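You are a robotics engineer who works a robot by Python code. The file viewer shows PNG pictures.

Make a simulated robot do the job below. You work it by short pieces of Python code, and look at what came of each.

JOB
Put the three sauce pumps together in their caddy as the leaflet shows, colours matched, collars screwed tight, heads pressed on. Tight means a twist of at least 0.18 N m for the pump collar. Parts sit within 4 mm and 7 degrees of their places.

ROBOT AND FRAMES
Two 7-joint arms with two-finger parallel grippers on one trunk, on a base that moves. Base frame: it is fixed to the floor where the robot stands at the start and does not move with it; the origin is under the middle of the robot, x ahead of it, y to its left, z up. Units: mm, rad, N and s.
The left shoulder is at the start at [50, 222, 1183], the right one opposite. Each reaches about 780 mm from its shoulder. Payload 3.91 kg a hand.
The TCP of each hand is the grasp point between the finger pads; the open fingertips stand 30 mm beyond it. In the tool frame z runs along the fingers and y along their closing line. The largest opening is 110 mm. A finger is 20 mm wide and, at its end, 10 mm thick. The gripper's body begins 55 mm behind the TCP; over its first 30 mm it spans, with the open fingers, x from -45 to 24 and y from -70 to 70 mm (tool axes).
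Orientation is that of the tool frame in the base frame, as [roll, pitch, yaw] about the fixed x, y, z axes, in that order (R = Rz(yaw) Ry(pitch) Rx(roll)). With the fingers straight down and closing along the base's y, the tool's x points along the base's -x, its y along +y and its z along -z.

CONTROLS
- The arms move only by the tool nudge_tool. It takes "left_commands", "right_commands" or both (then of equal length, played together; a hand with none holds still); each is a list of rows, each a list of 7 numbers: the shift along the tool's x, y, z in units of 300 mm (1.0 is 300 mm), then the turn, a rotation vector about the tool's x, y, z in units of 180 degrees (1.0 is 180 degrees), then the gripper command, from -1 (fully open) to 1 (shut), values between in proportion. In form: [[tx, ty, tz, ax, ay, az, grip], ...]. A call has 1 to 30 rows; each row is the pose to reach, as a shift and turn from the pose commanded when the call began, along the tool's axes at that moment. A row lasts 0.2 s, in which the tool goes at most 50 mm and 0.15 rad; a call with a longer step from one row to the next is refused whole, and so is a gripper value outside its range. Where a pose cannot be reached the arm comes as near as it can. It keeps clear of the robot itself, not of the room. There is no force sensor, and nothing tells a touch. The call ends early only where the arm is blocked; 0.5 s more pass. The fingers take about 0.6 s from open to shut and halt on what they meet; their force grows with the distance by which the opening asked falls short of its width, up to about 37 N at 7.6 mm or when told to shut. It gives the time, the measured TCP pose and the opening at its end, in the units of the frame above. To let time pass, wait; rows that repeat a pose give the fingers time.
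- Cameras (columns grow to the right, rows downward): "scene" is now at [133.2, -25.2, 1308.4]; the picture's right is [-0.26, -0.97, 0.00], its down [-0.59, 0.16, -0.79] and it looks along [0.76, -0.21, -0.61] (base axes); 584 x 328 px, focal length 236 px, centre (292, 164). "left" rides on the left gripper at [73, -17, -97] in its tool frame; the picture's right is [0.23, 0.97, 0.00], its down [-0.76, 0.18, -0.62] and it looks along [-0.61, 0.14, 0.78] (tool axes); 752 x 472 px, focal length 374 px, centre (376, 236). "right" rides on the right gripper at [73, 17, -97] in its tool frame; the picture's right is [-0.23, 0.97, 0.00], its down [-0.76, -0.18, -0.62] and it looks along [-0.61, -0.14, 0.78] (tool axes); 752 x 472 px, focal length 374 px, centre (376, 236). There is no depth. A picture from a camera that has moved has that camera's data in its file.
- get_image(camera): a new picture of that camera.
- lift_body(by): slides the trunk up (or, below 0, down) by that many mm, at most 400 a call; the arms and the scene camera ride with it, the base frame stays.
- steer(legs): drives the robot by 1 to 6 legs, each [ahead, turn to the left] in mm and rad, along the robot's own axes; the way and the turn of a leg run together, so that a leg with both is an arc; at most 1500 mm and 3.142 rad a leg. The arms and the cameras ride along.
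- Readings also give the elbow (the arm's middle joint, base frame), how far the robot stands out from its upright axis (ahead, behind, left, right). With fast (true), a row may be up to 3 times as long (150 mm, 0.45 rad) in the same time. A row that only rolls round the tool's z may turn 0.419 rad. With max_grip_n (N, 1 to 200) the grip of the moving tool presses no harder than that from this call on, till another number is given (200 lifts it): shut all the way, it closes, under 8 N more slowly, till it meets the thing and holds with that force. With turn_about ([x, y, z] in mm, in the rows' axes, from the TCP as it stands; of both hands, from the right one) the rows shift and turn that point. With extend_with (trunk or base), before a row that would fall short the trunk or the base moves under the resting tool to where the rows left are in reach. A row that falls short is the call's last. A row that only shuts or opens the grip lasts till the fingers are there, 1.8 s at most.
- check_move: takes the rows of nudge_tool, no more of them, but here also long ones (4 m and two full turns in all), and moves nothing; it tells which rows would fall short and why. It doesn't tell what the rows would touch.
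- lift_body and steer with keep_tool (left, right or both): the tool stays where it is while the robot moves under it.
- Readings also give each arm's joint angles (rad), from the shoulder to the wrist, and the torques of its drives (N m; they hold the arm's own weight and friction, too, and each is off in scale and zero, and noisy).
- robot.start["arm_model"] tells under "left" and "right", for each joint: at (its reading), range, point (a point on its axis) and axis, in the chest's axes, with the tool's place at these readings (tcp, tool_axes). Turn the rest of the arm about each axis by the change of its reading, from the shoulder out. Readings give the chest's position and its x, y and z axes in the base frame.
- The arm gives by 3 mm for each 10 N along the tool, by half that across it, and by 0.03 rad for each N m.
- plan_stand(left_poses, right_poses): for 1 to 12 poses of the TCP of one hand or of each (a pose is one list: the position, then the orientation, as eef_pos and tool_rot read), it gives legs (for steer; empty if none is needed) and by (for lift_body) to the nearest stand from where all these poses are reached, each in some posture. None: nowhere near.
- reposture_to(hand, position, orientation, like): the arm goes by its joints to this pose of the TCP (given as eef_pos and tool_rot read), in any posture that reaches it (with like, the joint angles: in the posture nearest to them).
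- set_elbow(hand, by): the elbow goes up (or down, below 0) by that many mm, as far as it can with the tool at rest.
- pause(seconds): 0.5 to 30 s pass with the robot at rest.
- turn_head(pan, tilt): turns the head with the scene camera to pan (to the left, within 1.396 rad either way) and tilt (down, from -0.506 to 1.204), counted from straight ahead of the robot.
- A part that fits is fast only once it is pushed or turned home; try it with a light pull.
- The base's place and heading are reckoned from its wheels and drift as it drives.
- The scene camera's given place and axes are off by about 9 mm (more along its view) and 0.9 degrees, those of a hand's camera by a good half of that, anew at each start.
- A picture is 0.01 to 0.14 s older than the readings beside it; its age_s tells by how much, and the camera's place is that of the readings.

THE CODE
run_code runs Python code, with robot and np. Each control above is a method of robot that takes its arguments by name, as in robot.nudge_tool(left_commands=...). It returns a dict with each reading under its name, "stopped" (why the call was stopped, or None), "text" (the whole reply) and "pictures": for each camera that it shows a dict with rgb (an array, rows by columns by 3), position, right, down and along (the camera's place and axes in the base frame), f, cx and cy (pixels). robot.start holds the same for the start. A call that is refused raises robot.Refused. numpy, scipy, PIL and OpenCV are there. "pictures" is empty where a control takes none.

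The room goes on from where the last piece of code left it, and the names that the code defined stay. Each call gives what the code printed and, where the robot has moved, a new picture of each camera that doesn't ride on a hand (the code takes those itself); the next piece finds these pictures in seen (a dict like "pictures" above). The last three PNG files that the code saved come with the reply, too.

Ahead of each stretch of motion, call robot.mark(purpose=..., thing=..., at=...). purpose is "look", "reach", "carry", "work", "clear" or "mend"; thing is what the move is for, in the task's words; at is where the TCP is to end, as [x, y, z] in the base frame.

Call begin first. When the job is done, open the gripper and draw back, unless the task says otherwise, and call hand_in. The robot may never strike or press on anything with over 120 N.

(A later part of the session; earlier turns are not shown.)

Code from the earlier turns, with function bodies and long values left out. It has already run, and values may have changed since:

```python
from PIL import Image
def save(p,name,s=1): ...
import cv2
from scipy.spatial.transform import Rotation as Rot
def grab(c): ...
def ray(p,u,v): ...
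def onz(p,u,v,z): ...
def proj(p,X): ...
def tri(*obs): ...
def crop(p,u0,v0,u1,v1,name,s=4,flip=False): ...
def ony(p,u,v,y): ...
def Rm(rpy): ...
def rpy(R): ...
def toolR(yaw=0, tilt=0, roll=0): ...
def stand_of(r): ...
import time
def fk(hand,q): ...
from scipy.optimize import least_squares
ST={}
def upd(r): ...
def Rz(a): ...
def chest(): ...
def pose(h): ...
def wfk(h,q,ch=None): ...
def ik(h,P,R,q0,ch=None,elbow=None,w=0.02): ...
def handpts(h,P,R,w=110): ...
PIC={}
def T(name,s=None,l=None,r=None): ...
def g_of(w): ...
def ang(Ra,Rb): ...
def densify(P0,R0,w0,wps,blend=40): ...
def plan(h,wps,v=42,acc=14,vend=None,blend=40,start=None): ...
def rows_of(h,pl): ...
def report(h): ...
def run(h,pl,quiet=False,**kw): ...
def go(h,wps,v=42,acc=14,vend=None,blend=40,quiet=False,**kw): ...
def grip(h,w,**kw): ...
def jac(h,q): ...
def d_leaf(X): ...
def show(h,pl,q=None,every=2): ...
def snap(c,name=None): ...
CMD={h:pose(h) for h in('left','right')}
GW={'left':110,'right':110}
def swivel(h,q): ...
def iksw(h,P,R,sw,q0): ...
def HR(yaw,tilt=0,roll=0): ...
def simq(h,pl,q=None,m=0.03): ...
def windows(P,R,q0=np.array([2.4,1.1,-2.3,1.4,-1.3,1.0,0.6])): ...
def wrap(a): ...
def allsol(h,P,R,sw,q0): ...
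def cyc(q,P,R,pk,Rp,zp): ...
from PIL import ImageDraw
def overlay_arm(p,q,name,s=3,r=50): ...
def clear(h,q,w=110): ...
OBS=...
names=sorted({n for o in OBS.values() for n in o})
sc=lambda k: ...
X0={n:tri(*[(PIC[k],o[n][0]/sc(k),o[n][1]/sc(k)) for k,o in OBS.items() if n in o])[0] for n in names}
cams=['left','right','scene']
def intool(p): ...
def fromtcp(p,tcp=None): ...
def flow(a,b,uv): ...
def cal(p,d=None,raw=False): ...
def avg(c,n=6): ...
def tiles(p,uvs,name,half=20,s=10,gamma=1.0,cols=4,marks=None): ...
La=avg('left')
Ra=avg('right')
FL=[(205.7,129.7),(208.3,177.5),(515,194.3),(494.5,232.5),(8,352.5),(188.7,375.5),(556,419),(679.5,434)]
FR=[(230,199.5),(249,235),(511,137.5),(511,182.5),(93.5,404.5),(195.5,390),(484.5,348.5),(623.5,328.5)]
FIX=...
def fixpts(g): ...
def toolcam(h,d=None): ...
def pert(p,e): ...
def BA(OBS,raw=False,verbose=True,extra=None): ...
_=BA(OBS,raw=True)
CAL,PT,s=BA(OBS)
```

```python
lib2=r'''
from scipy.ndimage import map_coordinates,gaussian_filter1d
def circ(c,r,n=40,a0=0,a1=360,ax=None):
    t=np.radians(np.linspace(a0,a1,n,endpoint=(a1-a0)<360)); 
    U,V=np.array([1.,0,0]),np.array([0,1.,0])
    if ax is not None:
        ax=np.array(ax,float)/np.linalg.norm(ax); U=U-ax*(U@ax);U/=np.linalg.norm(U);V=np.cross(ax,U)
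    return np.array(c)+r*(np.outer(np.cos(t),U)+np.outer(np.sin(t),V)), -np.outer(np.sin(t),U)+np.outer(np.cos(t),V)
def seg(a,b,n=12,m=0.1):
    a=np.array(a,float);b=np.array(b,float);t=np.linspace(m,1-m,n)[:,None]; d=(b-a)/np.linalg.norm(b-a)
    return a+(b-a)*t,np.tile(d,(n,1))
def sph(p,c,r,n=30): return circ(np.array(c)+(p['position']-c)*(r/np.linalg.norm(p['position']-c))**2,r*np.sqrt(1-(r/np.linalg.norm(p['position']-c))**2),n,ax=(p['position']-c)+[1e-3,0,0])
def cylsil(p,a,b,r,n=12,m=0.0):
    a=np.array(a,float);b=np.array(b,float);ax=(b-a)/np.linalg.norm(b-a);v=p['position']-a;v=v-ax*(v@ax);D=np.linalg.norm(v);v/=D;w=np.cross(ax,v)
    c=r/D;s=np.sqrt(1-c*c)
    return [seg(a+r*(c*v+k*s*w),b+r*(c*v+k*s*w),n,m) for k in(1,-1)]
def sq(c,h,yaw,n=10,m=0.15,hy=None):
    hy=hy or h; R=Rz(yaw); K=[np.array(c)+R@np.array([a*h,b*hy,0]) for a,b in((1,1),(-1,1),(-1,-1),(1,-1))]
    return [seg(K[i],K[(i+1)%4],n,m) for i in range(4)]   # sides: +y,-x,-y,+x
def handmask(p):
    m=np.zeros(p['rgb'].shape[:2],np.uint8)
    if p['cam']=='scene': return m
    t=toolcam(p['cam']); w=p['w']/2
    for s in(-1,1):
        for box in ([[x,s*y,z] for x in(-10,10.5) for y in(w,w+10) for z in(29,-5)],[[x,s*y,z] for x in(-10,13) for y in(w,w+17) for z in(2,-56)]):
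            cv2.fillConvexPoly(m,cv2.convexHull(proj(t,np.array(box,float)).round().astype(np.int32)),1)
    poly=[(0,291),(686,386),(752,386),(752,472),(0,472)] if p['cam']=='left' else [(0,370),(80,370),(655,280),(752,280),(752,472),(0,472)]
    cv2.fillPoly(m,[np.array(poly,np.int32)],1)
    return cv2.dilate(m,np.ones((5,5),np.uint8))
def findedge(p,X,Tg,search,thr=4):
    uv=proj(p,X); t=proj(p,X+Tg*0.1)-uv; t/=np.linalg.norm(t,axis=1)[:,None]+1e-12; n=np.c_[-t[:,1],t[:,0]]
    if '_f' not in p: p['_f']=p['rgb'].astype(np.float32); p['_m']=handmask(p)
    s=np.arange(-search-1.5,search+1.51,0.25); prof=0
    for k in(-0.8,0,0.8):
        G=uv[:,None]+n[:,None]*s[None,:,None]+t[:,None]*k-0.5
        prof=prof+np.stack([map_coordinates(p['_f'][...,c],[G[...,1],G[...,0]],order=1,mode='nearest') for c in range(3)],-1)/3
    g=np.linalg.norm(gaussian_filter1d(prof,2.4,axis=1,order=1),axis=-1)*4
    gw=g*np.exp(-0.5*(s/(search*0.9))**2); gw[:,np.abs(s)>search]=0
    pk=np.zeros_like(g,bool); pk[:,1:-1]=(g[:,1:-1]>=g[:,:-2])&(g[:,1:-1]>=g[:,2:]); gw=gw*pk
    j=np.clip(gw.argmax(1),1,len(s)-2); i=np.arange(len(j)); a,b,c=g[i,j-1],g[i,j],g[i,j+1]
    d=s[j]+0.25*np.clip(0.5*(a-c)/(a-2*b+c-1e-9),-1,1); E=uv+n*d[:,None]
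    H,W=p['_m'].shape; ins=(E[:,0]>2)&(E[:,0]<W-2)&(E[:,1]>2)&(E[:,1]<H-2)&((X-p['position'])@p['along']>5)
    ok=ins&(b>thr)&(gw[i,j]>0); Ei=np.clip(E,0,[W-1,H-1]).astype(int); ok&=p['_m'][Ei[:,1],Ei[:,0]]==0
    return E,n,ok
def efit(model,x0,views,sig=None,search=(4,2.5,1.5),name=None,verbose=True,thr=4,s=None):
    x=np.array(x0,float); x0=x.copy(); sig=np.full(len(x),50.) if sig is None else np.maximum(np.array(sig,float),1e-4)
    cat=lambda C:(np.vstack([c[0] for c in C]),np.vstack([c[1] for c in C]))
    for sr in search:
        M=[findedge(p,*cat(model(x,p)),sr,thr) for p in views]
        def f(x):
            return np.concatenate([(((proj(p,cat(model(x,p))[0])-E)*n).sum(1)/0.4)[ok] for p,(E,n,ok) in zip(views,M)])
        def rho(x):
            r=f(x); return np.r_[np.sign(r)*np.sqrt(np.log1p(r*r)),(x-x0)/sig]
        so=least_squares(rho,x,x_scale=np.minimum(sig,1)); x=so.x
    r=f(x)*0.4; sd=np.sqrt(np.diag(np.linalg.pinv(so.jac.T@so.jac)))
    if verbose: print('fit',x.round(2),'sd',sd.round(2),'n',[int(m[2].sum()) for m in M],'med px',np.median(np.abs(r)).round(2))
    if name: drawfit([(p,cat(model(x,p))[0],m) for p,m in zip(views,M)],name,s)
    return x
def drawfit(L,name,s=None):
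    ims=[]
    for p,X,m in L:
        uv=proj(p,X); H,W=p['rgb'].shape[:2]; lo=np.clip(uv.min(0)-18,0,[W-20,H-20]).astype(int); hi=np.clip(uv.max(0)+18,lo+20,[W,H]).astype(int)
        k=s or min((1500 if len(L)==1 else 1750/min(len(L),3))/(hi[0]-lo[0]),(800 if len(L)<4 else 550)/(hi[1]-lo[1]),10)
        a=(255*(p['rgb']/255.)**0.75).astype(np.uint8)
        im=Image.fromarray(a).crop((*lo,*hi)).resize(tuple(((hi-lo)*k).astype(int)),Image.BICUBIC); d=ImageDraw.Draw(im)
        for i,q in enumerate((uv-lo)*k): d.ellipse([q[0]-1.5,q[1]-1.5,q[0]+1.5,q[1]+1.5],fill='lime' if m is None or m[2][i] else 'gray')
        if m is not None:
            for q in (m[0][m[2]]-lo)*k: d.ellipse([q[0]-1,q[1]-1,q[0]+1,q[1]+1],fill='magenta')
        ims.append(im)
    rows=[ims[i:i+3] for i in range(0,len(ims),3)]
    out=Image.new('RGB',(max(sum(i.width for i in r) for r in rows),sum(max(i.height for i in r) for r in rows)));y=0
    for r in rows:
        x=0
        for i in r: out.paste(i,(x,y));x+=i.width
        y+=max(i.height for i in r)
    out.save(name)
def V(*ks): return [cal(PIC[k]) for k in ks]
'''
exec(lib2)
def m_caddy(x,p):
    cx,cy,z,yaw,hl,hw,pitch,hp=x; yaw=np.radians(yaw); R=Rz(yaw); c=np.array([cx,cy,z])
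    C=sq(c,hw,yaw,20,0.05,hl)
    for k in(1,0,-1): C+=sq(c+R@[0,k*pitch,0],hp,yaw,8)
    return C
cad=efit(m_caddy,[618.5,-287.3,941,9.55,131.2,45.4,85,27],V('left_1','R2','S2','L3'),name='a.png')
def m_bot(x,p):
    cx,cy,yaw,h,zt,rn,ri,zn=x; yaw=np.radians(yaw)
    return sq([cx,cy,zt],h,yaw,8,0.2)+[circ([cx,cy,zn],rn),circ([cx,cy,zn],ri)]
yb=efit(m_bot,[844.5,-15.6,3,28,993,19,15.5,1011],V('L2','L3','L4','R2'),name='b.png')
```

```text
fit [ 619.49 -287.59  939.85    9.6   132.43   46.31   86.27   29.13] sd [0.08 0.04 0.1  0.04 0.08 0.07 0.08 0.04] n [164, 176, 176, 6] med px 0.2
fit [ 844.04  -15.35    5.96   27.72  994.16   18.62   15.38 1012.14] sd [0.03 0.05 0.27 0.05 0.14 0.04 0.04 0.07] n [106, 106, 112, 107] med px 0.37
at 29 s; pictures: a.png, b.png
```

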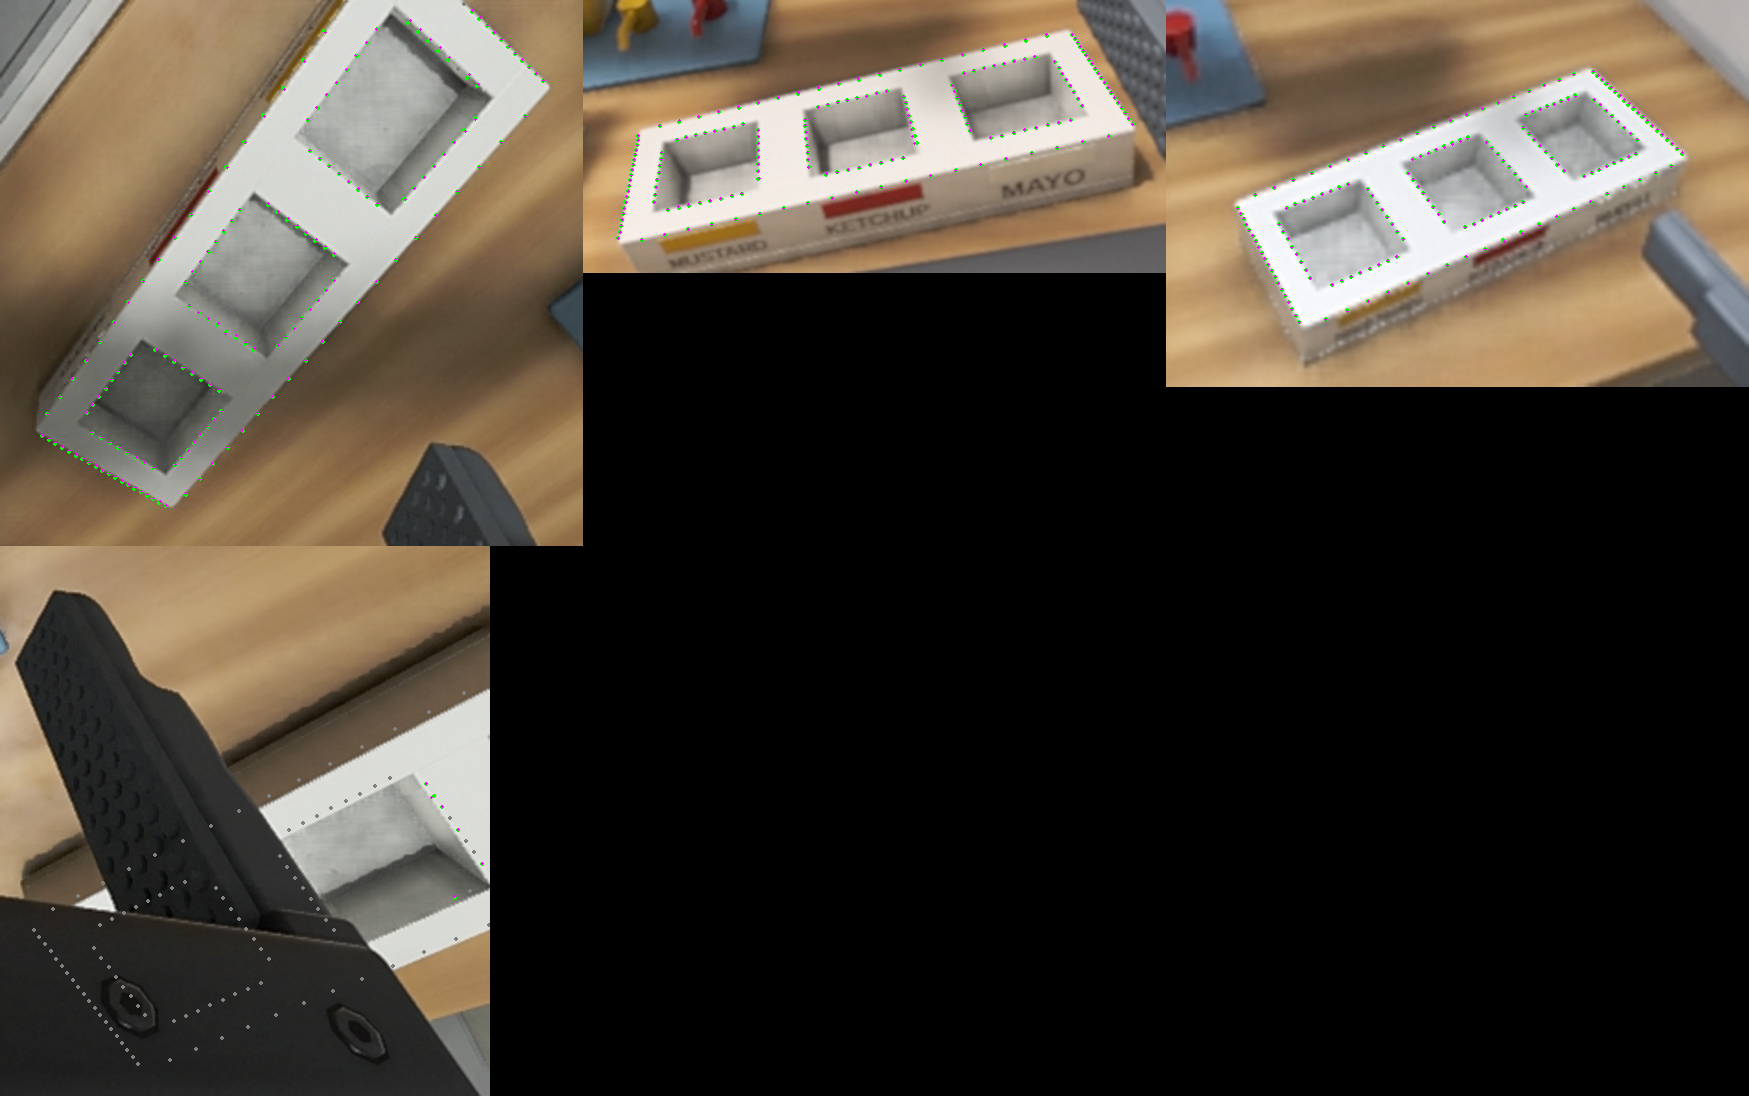

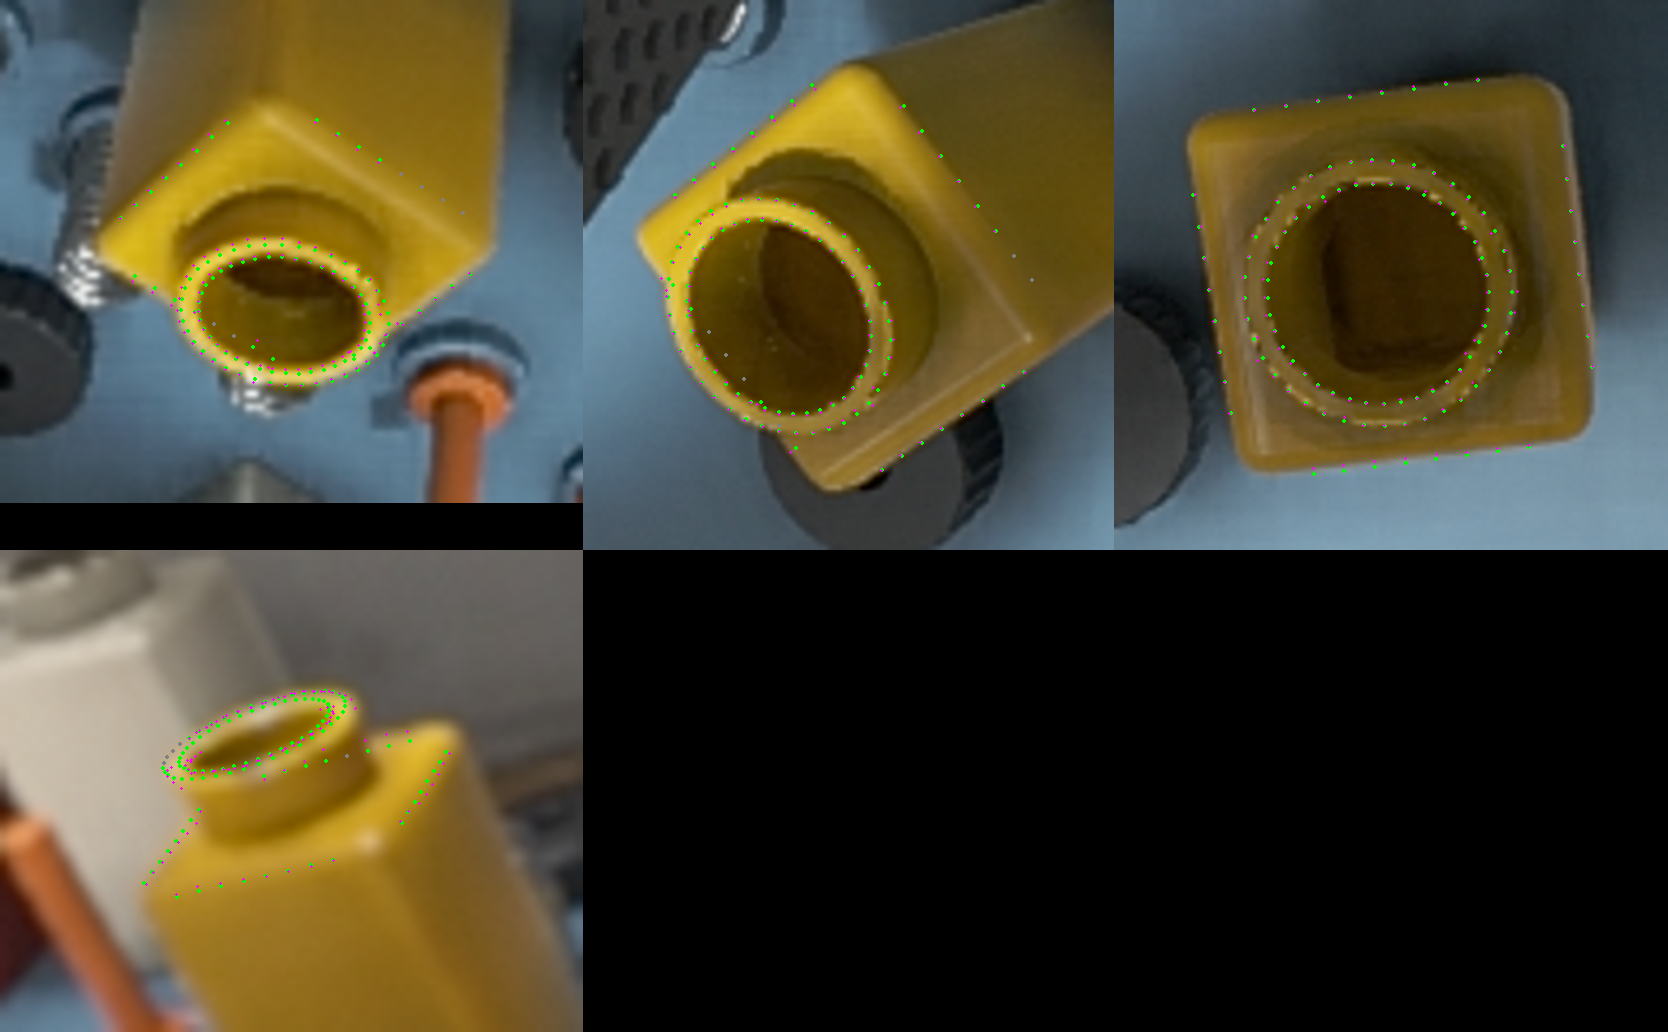

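```python
def straight(p,a,b,n=40):
    a=np.array(a,float);b=np.array(b,float); X=np.array([ray(p,*(a+(b-a)*t))[0]+ray(p,*(a+(b-a)*t))[1]*200 for t in np.linspace(0,1,n)]); Tg=np.gradient(X,axis=0)
    q=dict(p);q['cam']='scene';q.pop('_f',None); E,nn,ok=findedge(q,X,Tg,3); d=(E-a)@nn[0]; t=np.linspace(-1,1,n)
    print(np.polyfit(t[ok],d[ok],2).round(2),ok.sum(),np.std(d[ok]-np.polyval(np.polyfit(t[ok],d[ok],2),t[ok])).round(2))
straight(cal(PIC['L4']),(550,2),(547.5,200)); straight(cal(PIC['L4']),(130,308.5),(540,366))
straight(cal(PIC['left_1']),(250,193),(500,352)); straight(cal(PIC['L2']),(585,200),(655,15)); straight(cal(PIC['R2']),(210,352),(565,293))
def showcrop(p,u0,v0,u1,v1,name,s=6,gamma=0.8,step=10):
    a=(255*(p['rgb']/255.)**gamma).astype(np.uint8); im=Image.fromarray(a).crop((u0,v0,u1,v1)); im=im.resize((im.width*s,im.height*s),Image.BICUBIC); d=ImageDraw.Draw(im)
    for u in range((u0//step+1)*step,u1,step): d.line([((u-u0)*s,0),((u-u0)*s,8)],fill='red'); d.text(((u-u0)*s-8,10),str(u),fill='red')
    for v in range((v0//step+1)*step,v1,step): d.line([(0,(v-v0)*s),(8,(v-v0)*s)],fill='red'); d.text((10,(v-v0)*s-5),str(v),fill='red')
    im.save(name)
showcrop(PIC['L3'],600,220,752,400,'a.png',6); showcrop(PIC['L4'],640,330,752,472,'b.png',6)
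```

```text
[-0.78  0.44  0.6 ] 40 0.37
[-0.17  0.08  1.05] 40 0.16
[-0.05 -0.11  0.59] 40 0.07
[ 0.   -0.15  1.53] 40 0.03
[-0.01  1.21 -0.52] 40 0.06
at 29 s; pictures: a.png, b.png
```

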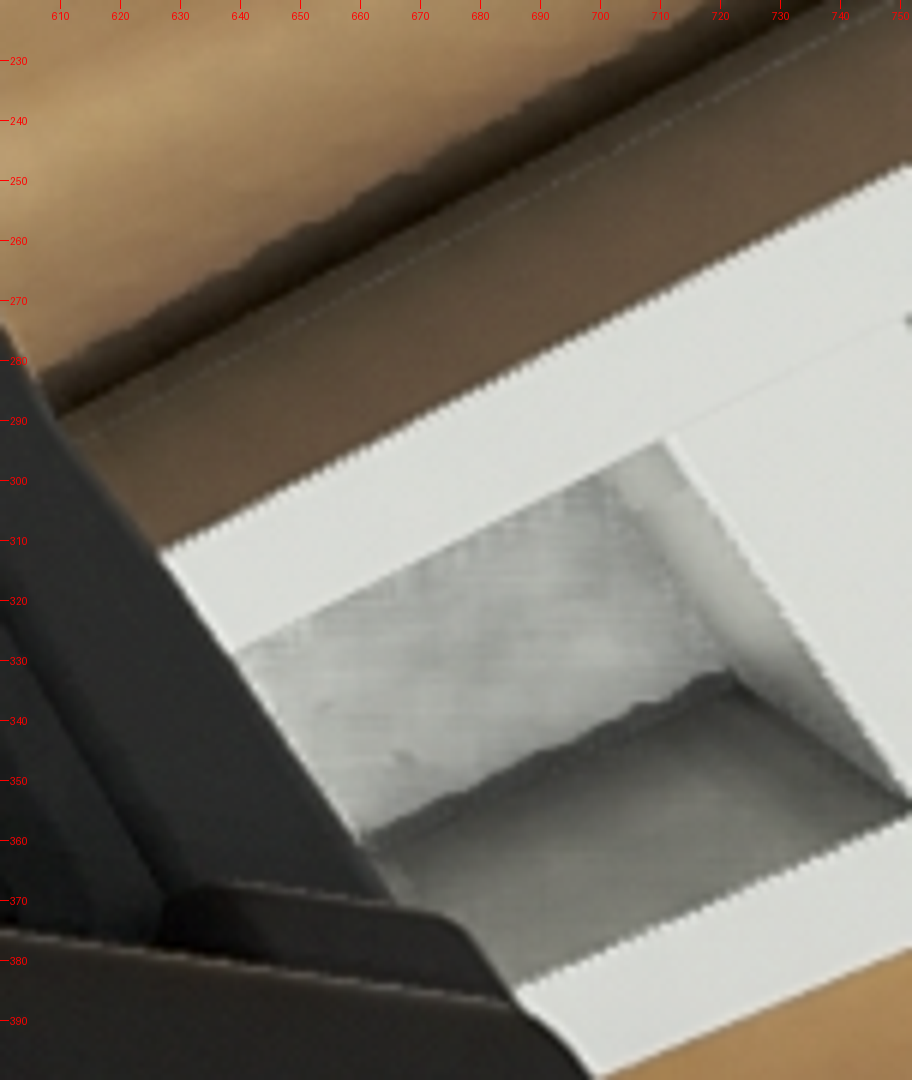

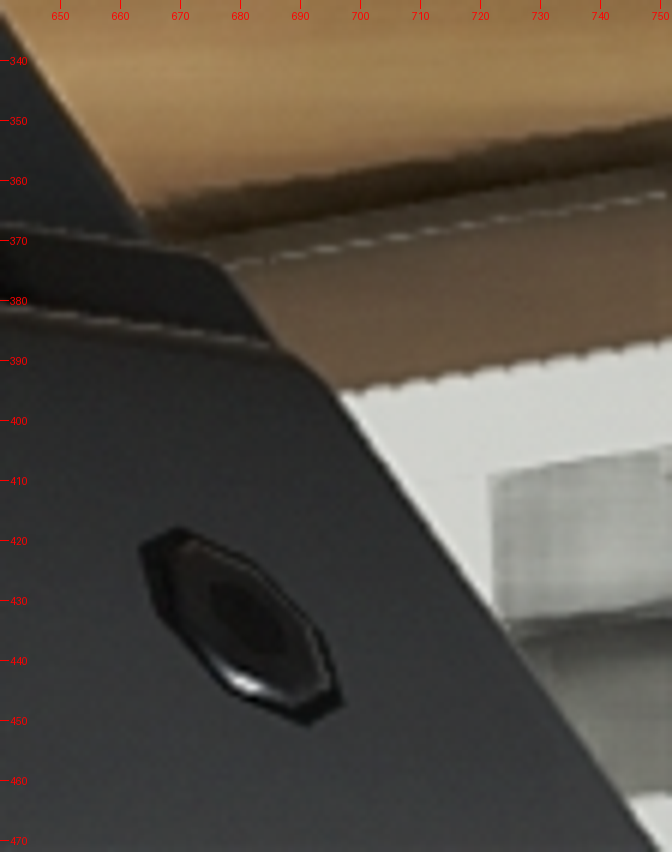

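```python
def cadpt(x,k,a,b):
    return np.array(x[:3])+Rz(np.radians(x[3]))@[a*x[7],k*x[6]+b*x[7],0]
for k in ('L3','L4'): print(k,[proj(cal(PIC[k]),cadpt(cad,*t)).round(1) for t in((0,1,-1),(0,-1,-1),(0,1,1),(-1,1,1))])
for n,t in (('kBR',(0,1,-1)),('kBL',(0,1,1))):
    for k in ('left_1','R2','S2'): OBS[k][n]=tuple(proj(cal(PIC[k]),cadpt(cad,*t))*sc(k))
OBS['L3']['kBR']=(710.6*2,293*2); OBS['L4']['kBL']=(721.3*2,409*2)
OBS['L2'].pop('matBR');OBS['R2'].pop('matBR');OBS['left_1'].pop('matBR')
CAL,PT,s=BA(OBS)
for k,o in OBS.items():
    p=cal(PIC[k]); print(k,{n:(proj(p,PT[n])-np.array(uv)/sc(k)).round(1).tolist() for n,uv in o.items() if n in PT})
for n in PT: print(n,PT[n].round(1))
```

```text
L3 [array([710.1, 289.6]), array([753.4, 351.2]), array([631.1, 329.5]), array([751.9, 268.5])]
L4 [array([688.4, 410.4]), array([691.4, 467.6]), array([621.2, 421.4]), array([721.1, 405. ])]
[[ 3.438 -0.099  9.018  8.632  4.587  0.837]
 [ 2.116 -1.131 -3.576  1.061  5.538  7.165]
 [-1.638  3.569 -1.084 -6.686  4.041  3.381]] 
 [[0.224 0.684 0.836 1.623 1.13  1.041]
 [0.306 0.715 0.862 1.889 1.704 1.083]
 [2.17  1.873 1.62  3.014 3.212 2.182]] 
 [  9.347  28.267  -0.139  22.245 -64.175  25.053  45.679  55.06 ] cost 324.4036885265593 286 137
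{'left_1': [-0.0, -0.1, -0.0, -1.0, 0.8, -0.0], 'L2': [0.0, 0.7, 0.0, -0.0, 0.0, 1.8], 'L3': [-0.0, -0.8, -0.1, -0.8, -0.0, 0.4], 'L4': [0.0, -0.0, 0.3, 0.5, -0.5, -2.0], 'R2': [-0.1, 0.2, -0.1, 0.3, 0.3, 2.0], 'S2': [-0.0, 0.0, 0.0, -0.0, 0.0, -0.0]}
left_1 {'ball1': [-0.9, -0.5], 'ball2': [-0.1, -0.2], 'ball3': [-1.0, -0.4], 'rhead': [-0.6, 0.2], 'yhead': [-1.6, -0.6], 'matFR': [-0.5, -0.3], 'cyl1': [-0.9, 0.6], 'cBL': [-0.5, 0.4], 'cBR': [-0.6, 0.2], 'cFR': [-0.5, 0.3], 'kBR': [-0.5, -0.5], 'kBL': [-0.2, 3.7]}
L2 {'ball1': [0.7, 0.4], 'ball2': [0.3, 0.1], 'ball3': [0.7, 0.4], 'rhead': [0.6, 0.8], 'yhead': [0.7, 0.6], 'matFR': [0.3, 0.8], 'cyl1': [1.3, 0.7], 'cyl2': [0.6, 0.4], 'cyl3': [0.8, 0.8], 'cBL': [0.5, 0.4], 'colB': [0.7, 0.3], 'yneck': [1.3, 1.5], 'pis1': [0.6, -0.4], 'pis2': [0.8, -0.4], 'pis3': [0.5, -0.0], 'wneck': [0.8, 0.1], 'colF': [1.8, 0.5]}
L3 {'ball1': [1.0, -0.8], 'ball2': [0.9, -0.5], 'ball3': [0.2, -0.4], 'rhead': [1.2, -0.4], 'yhead': [0.9, -0.5], 'matFR': [1.4, -0.7], 'cyl3': [1.4, -0.8], 'colB': [1.0, -0.4], 'yneck': [1.5, -0.5], 'spr1': [0.9, -0.8], 'kBR': [1.5, -0.7]}
L4 {'ball1': [0.3, 0.1], 'ball2': [0.4, -0.0], 'ball3': [0.8, -0.2], 'yhead': [0.0, -0.2], 'colB': [0.1, -0.7], 'colF': [-0.0, -0.4], 'yneck': [0.1, -0.6], 'pis1': [-0.6, -0.6], 'pis2': [-0.7, -0.8], 'pis3': [-0.9, -1.0], 'spr1': [0.1, 0.0], 'kBL': [-100.2, 1.0]}
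R2 {'ball1': [-0.7, 0.1], 'ball2': [-0.7, 0.3], 'ball3': [-0.4, 0.5], 'rhead': [-0.7, 0.6], 'yhead': [-0.6, 0.4], 'matFR': [-2.2, 0.7], 'cyl1': [-0.8, 0.5], 'cyl2': [-1.1, 0.4], 'cyl3': [-1.1, 0.6], 'cBL': [-0.7, 0.9], 'cBR': [-0.9, 0.1], 'cFR': [-0.8, 0.2], 'cFL': [-0.5, 0.6], 'yneck': [-1.1, 0.4], 'pis1': [-0.0, 0.3], 'pis2': [-0.5, 0.1], 'wneck': [-0.8, 0.2], 'rneck': [-0.8, 0.3], 'leafTR': [-0.9, 0.4], 'kBR': [-0.5, -0.1], 'kBL': [4.7, 0.5]}
S2 {'ball1': [-0.2, -0.1], 'ball2': [0.1, -0.1], 'ball3': [-0.3, 0.2], 'rhead': [0.1, -0.4], 'yhead': [-0.1, -0.2], 'matFR': [0.3, -0.2], 'cyl1': [0.6, 0.3], 'cyl2': [0.3, -0.1], 'cyl3': [-0.0, 0.2], 'cBL': [-0.1, -0.2], 'cBR': [-0.1, 0.1], 'cFR': [0.1, 0.3], 'cFL': [-0.1, -0.1], 'leafTR': [-0.0, 0.1], 'wneck': [-0.3, 0.0], 'rneck': [-0.0, 0.2], 'kBR': [0.2, 0.1], 'kBL': [0.1, -0.3]}
ball1 [ 916.6 -155.7  918.9]
ball2 [ 940.1 -109.6  918.9]
ball3 [ 889.7 -111.7  919. ]
cBL [ 641.5 -150.1  941.2]
cBR [ 685.1 -409.4  941.1]
cFL [ 551.8 -166.   941.2]
cFR [ 595.3 -424.3  941.1]
colB [989.1  12.3 925.6]
colF [813.3  58.5 925.6]
cyl1 [1011.2 -152.6 1002.7]
cyl2 [1008.5  -98.6 1002.7]
cyl3 [1006.4  -44.6 1002.7]
kBL [ 649.6 -257.3  933.3]
kBR [ 651.3 -311.2  941.4]
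leafTR [ 660.1  -71.2 1165. ]
matFR [ 755.1 -196.1  906. ]
pis1 [911.   95.1 977.2]
pis2 [908.5 150.8 977.2]
pis3 [906.2 206.1 977.2]
rhead [ 828.6 -146.8  933.4]
rneck [ 995.   202.  1010.4]
spr1 [917.5 -56.3 952.1]
wneck [ 996.7  111.3 1012.6]
yhead [826.  -84.5 933.5]
yneck [ 844.6  -15.4 1010.7]
at 29 s; pictures: none, as the robot has not moved
```

```python
for k in ('left_1','R2','S2','L4'): OBS[k].pop('kBL')
for k in ('left_1','R2','S2'): OBS[k]['mBL']=tuple(proj(cal(PIC[k]),cadpt(cad,-1,1,1))*sc(k))
OBS['L4']['mBL']=(721.3*2,409*2)
CAL,PT,s=BA(OBS)
lib3=r'''
cat=lambda C:(np.vstack([c[0] for c in C]),np.vstack([c[1] for c in C]))
def JBA(objs,search=(3,2),psig=(.5,1.2),verbose=True):
    # objs: dict name -> [model,x,views,sig]
    vk=sorted({k for o in objs.values() for k in o[2]}); nv=len(vk); b=26+6*nv; offs={};n=b
    for nm,o in objs.items(): offs[nm]=slice(n,n+len(o[1])); n+=len(o[1])
    x=np.r_[np.concatenate([CAL[c] for c in cams]),9.35,28.4,0,22.2,-64,25.1,45.7,55,np.concatenate([PERT.get(k,np.zeros(6)) for k in vk]),np.concatenate([o[1] for o in objs.values()])]; x0=x.copy()
    def view(x,j):
        k=vk[j];c=cams.index(PIC[k]['cam']); return cal(pert(PIC[k],x[26+6*j:32+6*j]),x[6*c:6*c+6])
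    for k in vk:
        if '_f' not in PIC[k]: PIC[k]['_f']=PIC[k]['rgb'].astype(np.float32); PIC[k]['_m']=handmask(PIC[k])
    pairs=[(nm,vk.index(k)) for nm,o in objs.items() for k in o[2]]
    def prior(x):
        out=[];F=fixpts(x[18:26])
        for c,h in enumerate(['left','right']):
            p=toolcam(h,x[6*c:6*c+6])
            for Xf,uv in zip(F,FIX[h]):
                if uv: out+=list((proj(p,Xf)-uv)/0.5)
        out+=[(x[19]-29.5)/1.0,x[20]/0.5,(x[25]-55)/0.3]
        out+=list(x[:18]/np.array([4,4,7,7,7,7]*2+[6,6,10,10,10,10]))
        out+=list((x[26:b].reshape(-1,6)/([psig[0]]*3+[psig[1]]*3)).ravel())
        for nm,o in objs.items(): out+=list((x[offs[nm]]-x0[offs[nm]])/(o[3] if len(o)>3 else 20))
        return np.array(out)
    for sr in search:
        M={}
        for nm,j in pairs:
            p=view(x,j); M[nm,j]=findedge(p,*cat(objs[nm][0](x[offs[nm]],p)),sr)
        def r1(x,nm,j):
            p=view(x,j);E,nn,ok=M[nm,j]; return ((proj(p,cat(objs[nm][0](x[offs[nm]],p))[0])-E)*nn).sum(1)[ok]
        for it in range(5):
            r=prior(x); J=np.array([(prior(x+np.eye(len(x))[i]*1e-3)-r)/1e-3 for i in range(len(x))]).T if it==0 else J
            H=J.T@J; g=J.T@r; allr={}
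            for nm,j in pairs:
                r=r1(x,nm,j); allr[nm,vk[j]]=r
                if len(r)==0: continue
                c=cams.index(PIC[vk[j]]['cam']); idx=list(range(6*c,6*c+6))+list(range(26+6*j,32+6*j))+list(range(offs[nm].start,offs[nm].stop))
                Jj=np.zeros((len(r),len(idx)))
                for a,i in enumerate(idx):
                    xx=x.copy();xx[i]+=1e-3; Jj[:,a]=(r1(xx,nm,j)-r)/1e-3
                w=1/(1+(r/0.45)**2)/0.9**2
                H[np.ix_(idx,idx)]+=Jj.T@(Jj*w[:,None]); g[idx]+=Jj.T@(w*r)
            x=x-np.linalg.solve(H,g)
    sd=np.sqrt(np.diag(np.linalg.inv(H)))
    for i,c in enumerate(cams): CAL[c]=x[6*i:6*i+6].copy()
    for j,k in enumerate(vk): PERT[k]=x[26+6*j:32+6*j].copy()
    for nm in objs: objs[nm][1]=x[offs[nm]].copy()
    if verbose:
        print(x[:18].reshape(3,6).round(2),'\n',sd[:18].reshape(3,6).round(2),x[18:26].round(2))
        for k in vk: print(k,PERT[k].round(1))
        for nm in objs: print(nm,objs[nm][1].round(2),'sd',sd[offs[nm]][:3].round(2),{k:(len(r),round(float(np.median(np.abs(r))),2)) for (n2,k),r in allr.items() if n2==nm and len(r)})
def V(*ks): return [cal(pert(PIC[k],PERT.get(k,np.zeros(6)))) for k in ks]
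def m_ball(x,p): return [sph(p,x[:3],x[3])]
def m_disc(x,p): return [circ(x[:3],x[3],30)]
def m_ring(x,p): return [circ(x[:3],x[3],30),circ(x[:3],x[4],20)]
def m_mat(x,p): return sq([x[0],x[1],x[2]],x[4],np.radians(x[3]),30,0.03,x[5])
'''
exec(lib3); PERT={}
LV=['left_1','L2','L3','L4']
OB={'caddy':[m_caddy,cad.copy(),['left_1','L2','L3','L4','R2','S2']],
 'yb':[m_bot,yb.copy(),['L2','L3','L4','R2']],
 'mat':[m_mat,np.array([895,35,906,3.0,152,238.]),LV+['R2','S2']]}
for n in('ball1','ball2','ball3'): OB[n]=[m_ball,np.r_[PT[n],8],LV+['R2','S2']]
OB['rhead']=[m_disc,np.r_[PT['rhead'],13.5],LV+['R2']];OB['yhead']=[m_disc,np.r_[PT['yhead'],13.5],LV+['R2']]
OB['colB']=[m_ring,np.r_[PT['colB'],23,6],['L2','L3','L4']];OB['colF']=[m_ring,np.r_[PT['colF'],23,6],['L2','L4']]
OB['cyl1']=[m_ring,np.r_[PT['cyl1'],18,11],['left_1','L2','R2']];OB['cyl2']=[m_ring,np.r_[PT['cyl2'],18,11],['L2','R2']];OB['cyl3']=[m_ring,np.r_[PT['cyl3'],18,11],['L2','L3','R2']]
for n in('pis1','pis2','pis3'): OB[n]=[m_disc,np.r_[PT[n],5.5],['L2','L4']]
p=cal(PIC['L4']); print([onz(p,u/2,v/2,906).round(1) for u,v in((1100,10),(1093,400),(40,100),(105,410),(340,626),(1020,583))], onz(cal(PIC['L2']),541/2,421/2,906))
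```

```text
[[ 3.431 -0.658  9.37   7.929  4.945  0.102]
 [ 2.103 -1.736 -3.239 -0.072  5.452  7.445]
 [-1.311  3.073 -0.882 -7.806  3.539  3.674]] 
 [[0.221 0.637 0.789 1.567 1.114 1.042]
 [0.301 0.664 0.815 1.854 1.67  1.079]
 [2.206 1.866 1.581 2.992 3.234 2.066]] 
 [  9.362  28.828  -0.022  22.412 -63.561  25.08   45.732  55.064] cost 53.70714829213834 286 137
{'left_1': [-0.1, -0.1, -0.0, -0.5, 0.7, -0.8], 'L2': [0.1, 0.7, 0.1, -0.1, -0.0, 1.3], 'L3': [0.0, -0.7, -0.1, -0.8, -0.2, 0.1], 'L4': [0.1, -0.1, 0.3, 0.3, -0.2, 0.4], 'R2': [-0.1, 0.3, -0.1, 0.4, 0.4, 1.7], 'S2': [0.0, 0.0, 0.0, -0.0, -0.0, 0.0]}
[array([ 993.8, -186.4,  906. ]), array([ 837.1, -192.4,  906. ]), array([972.1, 249.1, 906. ]), array([843.4, 245.3, 906. ]), array([739.8, 152.8, 906. ]), array([ 753.8, -163.7,  906. ])] [1062.788 -183.81   906.   ]
at 29 s; pictures: none, as the robot has not moved
```

```python
OB['mat'][1]=np.array([899.,28.5,906,2.35,154,218.5])
t0=time.time();JBA(OB,search=(4,2.5,2));print(time.time()-t0)
```

```text
[[ 3.61 -1.01  9.04  7.3   4.47  0.26]
 [ 1.82 -2.04 -3.55  0.18  6.8   7.11]
 [ 1.98  5.59 -0.4  -3.26 -1.35  6.88]] 
 [[0.17 0.39 0.67 1.   0.87 0.82]
 [0.23 0.41 0.7  1.27 1.21 0.87]
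 [1.4  1.91 1.31 2.99 2.09 1.8 ]] [  9.39  28.89   0.31  23.04 -63.7   25.    45.58  55.1 ]
L2 [ 0.1  0.6 -0.2  0.1  0.8  0.4]
L3 [ 0.2 -0.8  0.1 -0.7  0.1 -0.3]
L4 [ 0.2 -0.2  0.4  0.9 -0.5  0.4]
R2 [-0.2  0.8 -0.1  0.4  0.6  0.8]
S2 [0. 0. 0. 0. 0. 0.]
left_1 [-0.2 -0.5 -0.1 -1.1  0.6  0.7]
caddy [ 618.   -287.39  941.42    9.58  131.64   46.03   85.82   29.08] sd [0.4  0.31 0.55] {'left_1': (165, 0.15), 'L2': (1, 0.28), 'L3': (24, 0.23), 'R2': (176, 0.17), 'S2': (176, 0.11)}
yb [ 844.65  -15.27    5.72   27.88  993.66   18.78   15.45 1010.91] sd [0.4  0.39 0.54] {'L2': (112, 0.23), 'L3': (107, 0.29), 'L4': (112, 0.41), 'R2': (110, 0.52)}
mat [899.1   28.48 906.96   2.56 154.11 218.31] sd [0.55 0.53 0.68] {'left_1': (46, 0.15), 'L2': (72, 0.16), 'L3': (44, 0.25), 'L4': (48, 0.16), 'R2': (82, 0.45), 'S2': (72, 0.24)}
ball1 [ 917.69 -155.53  918.01    8.  ] sd [0.5  0.36 0.73] {'left_1': (30, 0.12), 'L2': (30, 0.13), 'L3': (30, 0.26), 'L4': (28, 0.26), 'R2': (30, 0.37), 'S2': (30, 0.12)}
ball2 [ 940.49 -109.51  918.24    7.96] sd [0.53 0.38 0.76] {'left_1': (30, 0.15), 'L2': (29, 0.19), 'L3': (29, 0.19), 'L4': (30, 0.17), 'R2': (29, 0.48), 'S2': (30, 0.19)}
ball3 [ 890.74 -111.84  918.1     7.98] sd [0.47 0.36 0.72] {'left_1': (30, 0.1), 'L2': (30, 0.09), 'L3': (30, 0.21), 'L4': (30, 0.47), 'R2': (30, 0.23), 'S2': (30, 0.12)}
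rhead [ 829.01 -146.55  933.38   13.65] sd [0.41 0.33 0.67] {'left_1': (30, 0.13), 'L2': (30, 0.1), 'L3': (30, 0.41), 'L4': (13, 0.19), 'R2': (30, 0.45)}
yhead [826.21 -84.57 933.98  13.73] sd [0.4  0.35 0.66] {'left_1': (30, 0.17), 'L2': (30, 0.16), 'L3': (30, 0.19), 'L4': (30, 0.17), 'R2': (30, 0.22)}
colB [989.84  13.22 924.49  24.23   6.84] sd [0.66 0.53 0.89] {'L2': (50, 0.27), 'L3': (44, 0.15), 'L4': (33, 0.24)}
colF [812.94  58.82 924.5   24.25   7.13] sd [0.47 0.58 0.9 ] {'L2': (26, 0.17), 'L4': (50, 0.17)}
cyl1 [1011.6  -152.34 1002.74   18.58   11.33] sd [1.34 0.5  1.  ] {'left_1': (47, 0.2), 'L2': (50, 0.18), 'R2': (50, 0.57)}
cyl2 [1010.09  -98.5  1002.41   18.25   11.56] sd [1.41 0.64 1.02] {'L2': (50, 0.14), 'R2': (50, 0.52)}
cyl3 [1007.21  -44.53 1002.49   18.47   11.56] sd [0.79 0.57 0.85] {'L2': (50, 0.33), 'L3': (40, 0.1), 'R2': (50, 0.62)}
pis1 [911.05  94.78 977.6    5.91] sd [0.57 0.7  0.95] {'L2': (30, 0.17), 'L4': (29, 0.08)}
pis2 [908.53 150.38 977.7    5.91] sd [0.62 0.91 1.01] {'L2': (30, 0.18), 'L4': (30, 0.17)}
pis3 [906.1  206.18 977.48   5.82] sd [0.7  1.21 1.08] {'L2': (30, 0.16), 'L4': (16, 0.19)}
2.7257742881774902
at 29 s; pictures: none, as the robot has not moved
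```

```python
def resync(h,gain=1.0):
    P,R=pose(h); Pc,Rc=CMD[h]
    CMD[h]=(Pc+gain*(P-Pc),Rot.from_rotvec(gain*Rot.from_matrix(R@Rc.T).as_rotvec()).as_matrix()@Rc)
def chk(h,pl,q=None):
    qs=simq(h,pl,q); cl=np.array([clear(h,x,p[2])[:2] for x,p in zip(qs,pl)]); er=max(np.linalg.norm(wfk(h,x)[0]-p[0]) for x,p in zip(qs,pl))
    print('rows',len(pl),'clear arm/hand',cl.min(0),'ik err',round(er,1),'q end',qs[-1].round(2),'elbow',wfk(h,qs[-1])[2][3].round())
    return cl.min(),er,qs[-1]
def safego(h,wps,minc=22,**kw):
    pk={k:kw.pop(k) for k in ('v','acc','vend','blend') if k in kw}
    pl=plan(h,wps,**pk); c,er,q=chk(h,pl)
    if c<minc or er>2.5: show(h,pl); raise RuntimeError('unsafe')
    t=robot.check_move(**{h+'_commands':[[float(x) for x in r] for r in rows_of(h,pl[:30])]})['text']
    if 'fall short' in t: print(t); raise RuntimeError('short')
    r=run(h,pl,**kw); print('   clear now',clear(h,ST[h+'_joint angles'],GW[h])[:2],'chest z',ST['chest position'][2]); return r
Rg=HR(4,28); G=np.array([996.5,111.3,985])
robot.mark(purpose='reach',thing='mayo bottle',at=G.tolist())
safego('left',[([915,70,1110],HR(4,28,8),90),(G-80*Rg[:,2],Rg,74)])
save(snap('left','L6'),'left.png',2)
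```

```text
rows 9 clear arm/hand [100 101] ik err 0.0 q end [ 0.29  2.01 -0.98  1.41 -1.34  0.67  0.75] elbow [ 629.  196. 1351.]
left t 31.4 at [ 958.5  108.5 1054.4] err [-0.5 -0.2 -1.2] rot [-2.1 -3.5 -3. ] w 74.9 elbow [628.1, 197.2, 1350.4] q [0.293, 2.011, -0.977, 1.407, -1.349, 0.663, 0.754] stopped None
   clear now (109, 230) chest z 1240.3
at 31 s; pictures: scene, left.png
```

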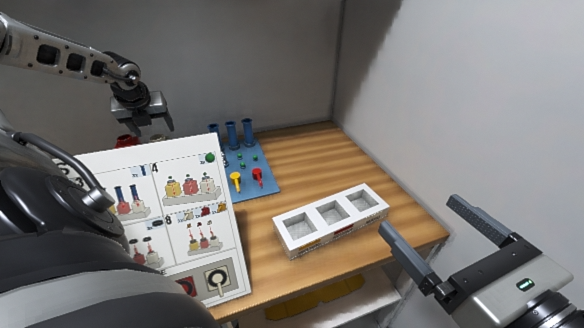

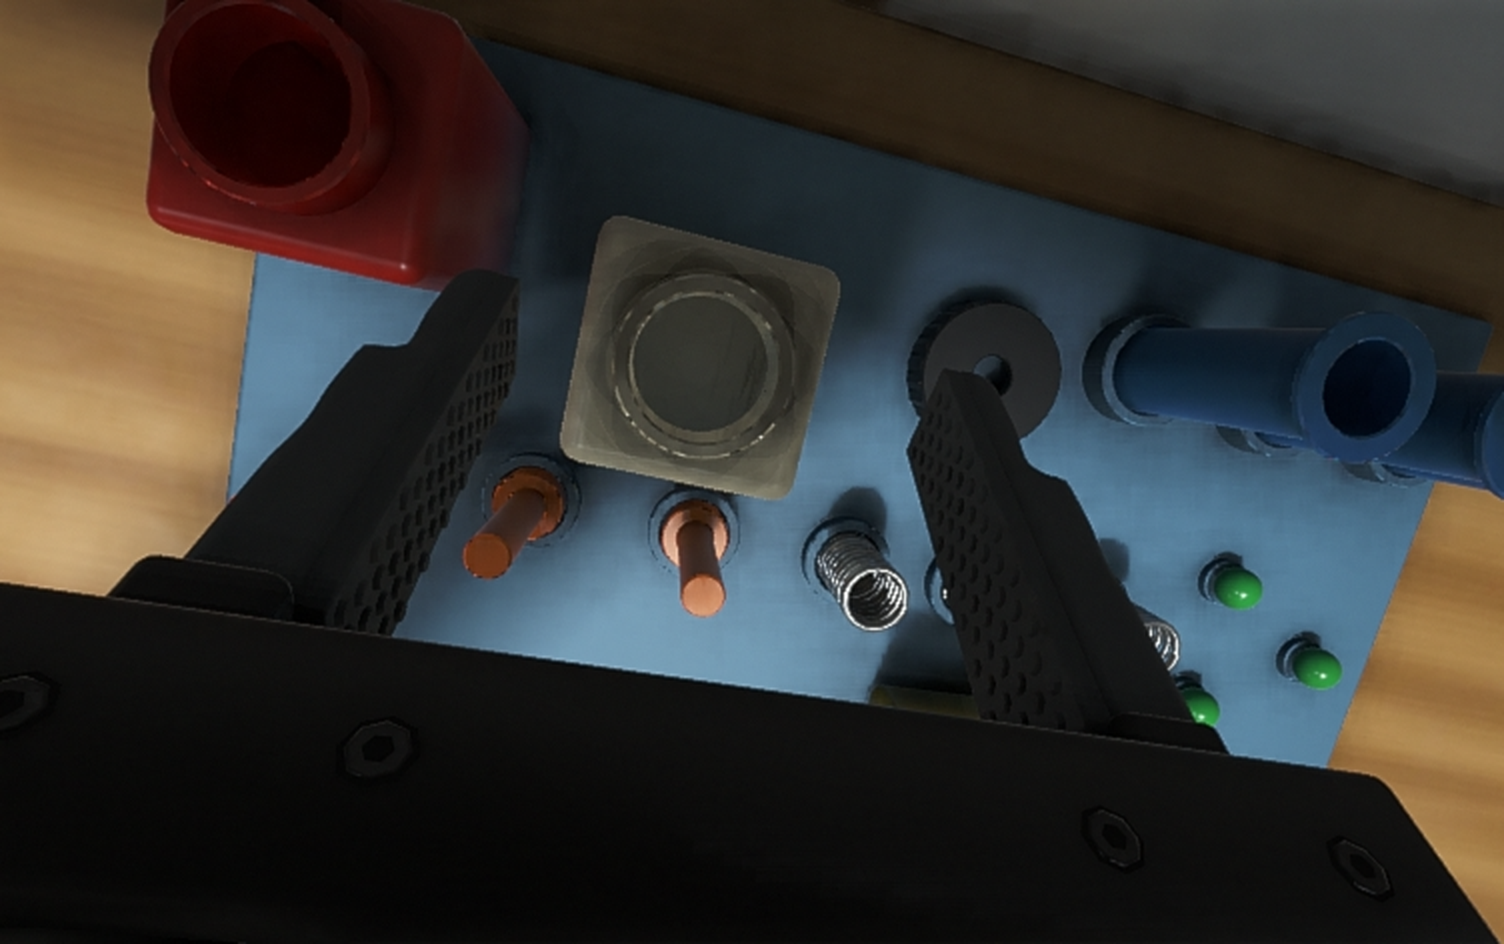

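```python
sg=[5,5,8,.2,.5,.1,.1,.3]
wb=efit(m_bot,[996.5,111.3,4,27.9,993.7,18.8,15.45,1011],V('L6','L2'),sg,search=(7,4,2),name='a.png')
rb=efit(m_bot,[995,202,3,27.9,993.7,18.8,15.45,1011],V('L6','R2'),sg,search=(7,4,2),name='b.png')
OB['wb']=[m_bot,wb,['L6','L2','R2']];OB['rb']=[m_bot,rb,['L6','R2']]
for n in('mat','ball1','ball2','colB','cyl3','pis1','pis2'): OB[n][2].append('L6')
JBA(OB,search=(4,2.5,2))
```

```text
fit [ 997.7   112.78    2.33   28.08  994.28   18.72   15.46 1010.88] sd [0.08 0.11 0.3  0.08 0.23 0.08 0.09 0.16] n [22, 108] med px 0.61
fit [ 997.44  202.72    2.66   27.56  993.69   18.8    15.42 1010.34] sd [0.04 0.07 0.28 0.06 0.17 0.03 0.03 0.13] n [80, 103] med px 0.32
[[ 3.66 -0.91  8.73  7.27  4.07  0.37]
 [ 1.81 -1.92 -3.87  0.37  6.75  7.33]
 [ 2.15  4.8  -1.23 -4.35 -1.67  7.83]] 
 [[0.16 0.37 0.64 0.93 0.77 0.76]
 [0.22 0.39 0.67 1.22 1.17 0.86]
 [1.39 1.94 1.26 3.01 2.05 1.83]] [  9.4   28.73   0.34  23.14 -64.    25.    45.59  55.17]
L2 [ 0.1  0.7 -0.2  0.   0.8  0.8]
L3 [ 0.4 -0.8  0.1 -0.7 -0.2 -0.4]
L4 [ 0.5 -0.1  0.4  1.3 -0.7 -0.2]
L6 [-0.4 -0.2 -0.   0.1  0.6  0.3]
R2 [-0.3  0.7 -0.1  0.7  0.6  0.7]
S2 [0. 0. 0. 0. 0. 0.]
left_1 [-0.2 -0.4 -0.1 -0.9  0.6  0.7]
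caddy [ 617.96 -287.38  941.34    9.55  131.77   46.08   85.9    29.11] sd [0.39 0.3  0.53] {'left_1': (165, 0.15), 'L2': (1, 0.37), 'L3': (24, 0.26), 'R2': (176, 0.17), 'S2': (176, 0.11)}
yb [ 844.91  -15.02    5.69   27.93  993.74   18.79   15.48 1010.93] sd [0.34 0.29 0.54] {'L2': (112, 0.26), 'L3': (107, 0.29), 'L4': (112, 0.4), 'R2': (110, 0.59)}
mat [899.49  28.89 906.96   2.53 154.34 218.73] sd [0.4  0.36 0.61] {'left_1': (46, 0.14), 'L2': (72, 0.11), 'L3': (45, 0.25), 'L4': (48, 0.16), 'R2': (78, 0.45), 'S2': (72, 0.24), 'L6': (47, 0.13)}
ball1 [ 918.09 -155.44  917.73    7.97] sd [0.39 0.31 0.63] {'left_1': (30, 0.13), 'L2': (30, 0.17), 'L3': (30, 0.18), 'L4': (29, 0.39), 'R2': (30, 0.33), 'S2': (30, 0.13), 'L6': (30, 0.22)}
ball2 [ 940.97 -109.36  917.93    7.92] sd [0.4  0.31 0.63] {'left_1': (30, 0.17), 'L2': (29, 0.22), 'L3': (29, 0.2), 'L4': (30, 0.15), 'R2': (29, 0.35), 'S2': (30, 0.18), 'L6': (30, 0.23)}
ball3 [ 891.03 -111.71  918.01    7.97] sd [0.39 0.3  0.66] {'left_1': (30, 0.11), 'L2': (30, 0.07), 'L3': (29, 0.17), 'L4': (30, 0.42), 'R2': (30, 0.27), 'S2': (30, 0.13)}
rhead [ 829.2  -146.46  933.3    13.67] sd [0.37 0.29 0.62] {'left_1': (30, 0.12), 'L2': (30, 0.1), 'L3': (30, 0.43), 'L4': (13, 0.16), 'R2': (30, 0.41)}
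yhead [826.42 -84.4  933.91  13.74] sd [0.35 0.29 0.61] {'left_1': (30, 0.2), 'L2': (30, 0.13), 'L3': (30, 0.21), 'L4': (30, 0.15), 'R2': (30, 0.23)}
colB [990.29  13.35 924.66  24.2    6.89] sd [0.45 0.34 0.65] {'L2': (50, 0.35), 'L3': (44, 0.14), 'L4': (33, 0.25), 'L6': (31, 0.22)}
colF [813.18  59.36 924.14  24.32   7.15] sd [0.4  0.44 0.84] {'L2': (26, 0.16), 'L4': (50, 0.17)}
cyl1 [1011.79 -152.32 1002.86   18.59   11.33] sd [1.25 0.44 0.95] {'left_1': (47, 0.2), 'L2': (50, 0.17), 'R2': (50, 0.55)}
cyl2 [1010.24  -98.41 1002.6    18.23   11.56] sd [1.29 0.57 0.95] {'L2': (50, 0.14), 'R2': (50, 0.51)}
cyl3 [1007.88  -44.16 1002.26   18.51   11.62] sd [0.44 0.34 0.6 ] {'L2': (50, 0.33), 'L3': (40, 0.11), 'R2': (50, 0.59), 'L6': (49, 0.15)}
pis1 [911.58  95.54 977.1    5.81] sd [0.41 0.38 0.67] {'L2': (30, 0.19), 'L4': (29, 0.2), 'L6': (30, 0.44)}
pis2 [909.33 151.5  976.87   5.95] sd [0.43 0.44 0.68] {'L2': (30, 0.15), 'L4': (30, 0.13), 'L6': (30, 0.26)}
pis3 [906.72 207.33 976.95   5.8 ] sd [0.57 0.99 1.  ] {'L2': (30, 0.15), 'L4': (16, 0.16)}
wb [ 996.42  112.19    2.29   28.75  995.09   16.92   14.49 1011.88] sd [0.54 0.46 0.62] {'L6': (23, 0.44), 'L2': (107, 0.63), 'R2': (111, 0.55)}
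rb [ 996.96  202.64    2.74   27.52  994.09   18.8    15.44 1010.56] sd [0.53 0.55 0.63] {'L6': (80, 0.19), 'R2': (99, 0.49)}
at 31 s; pictures: a.png, b.png
```

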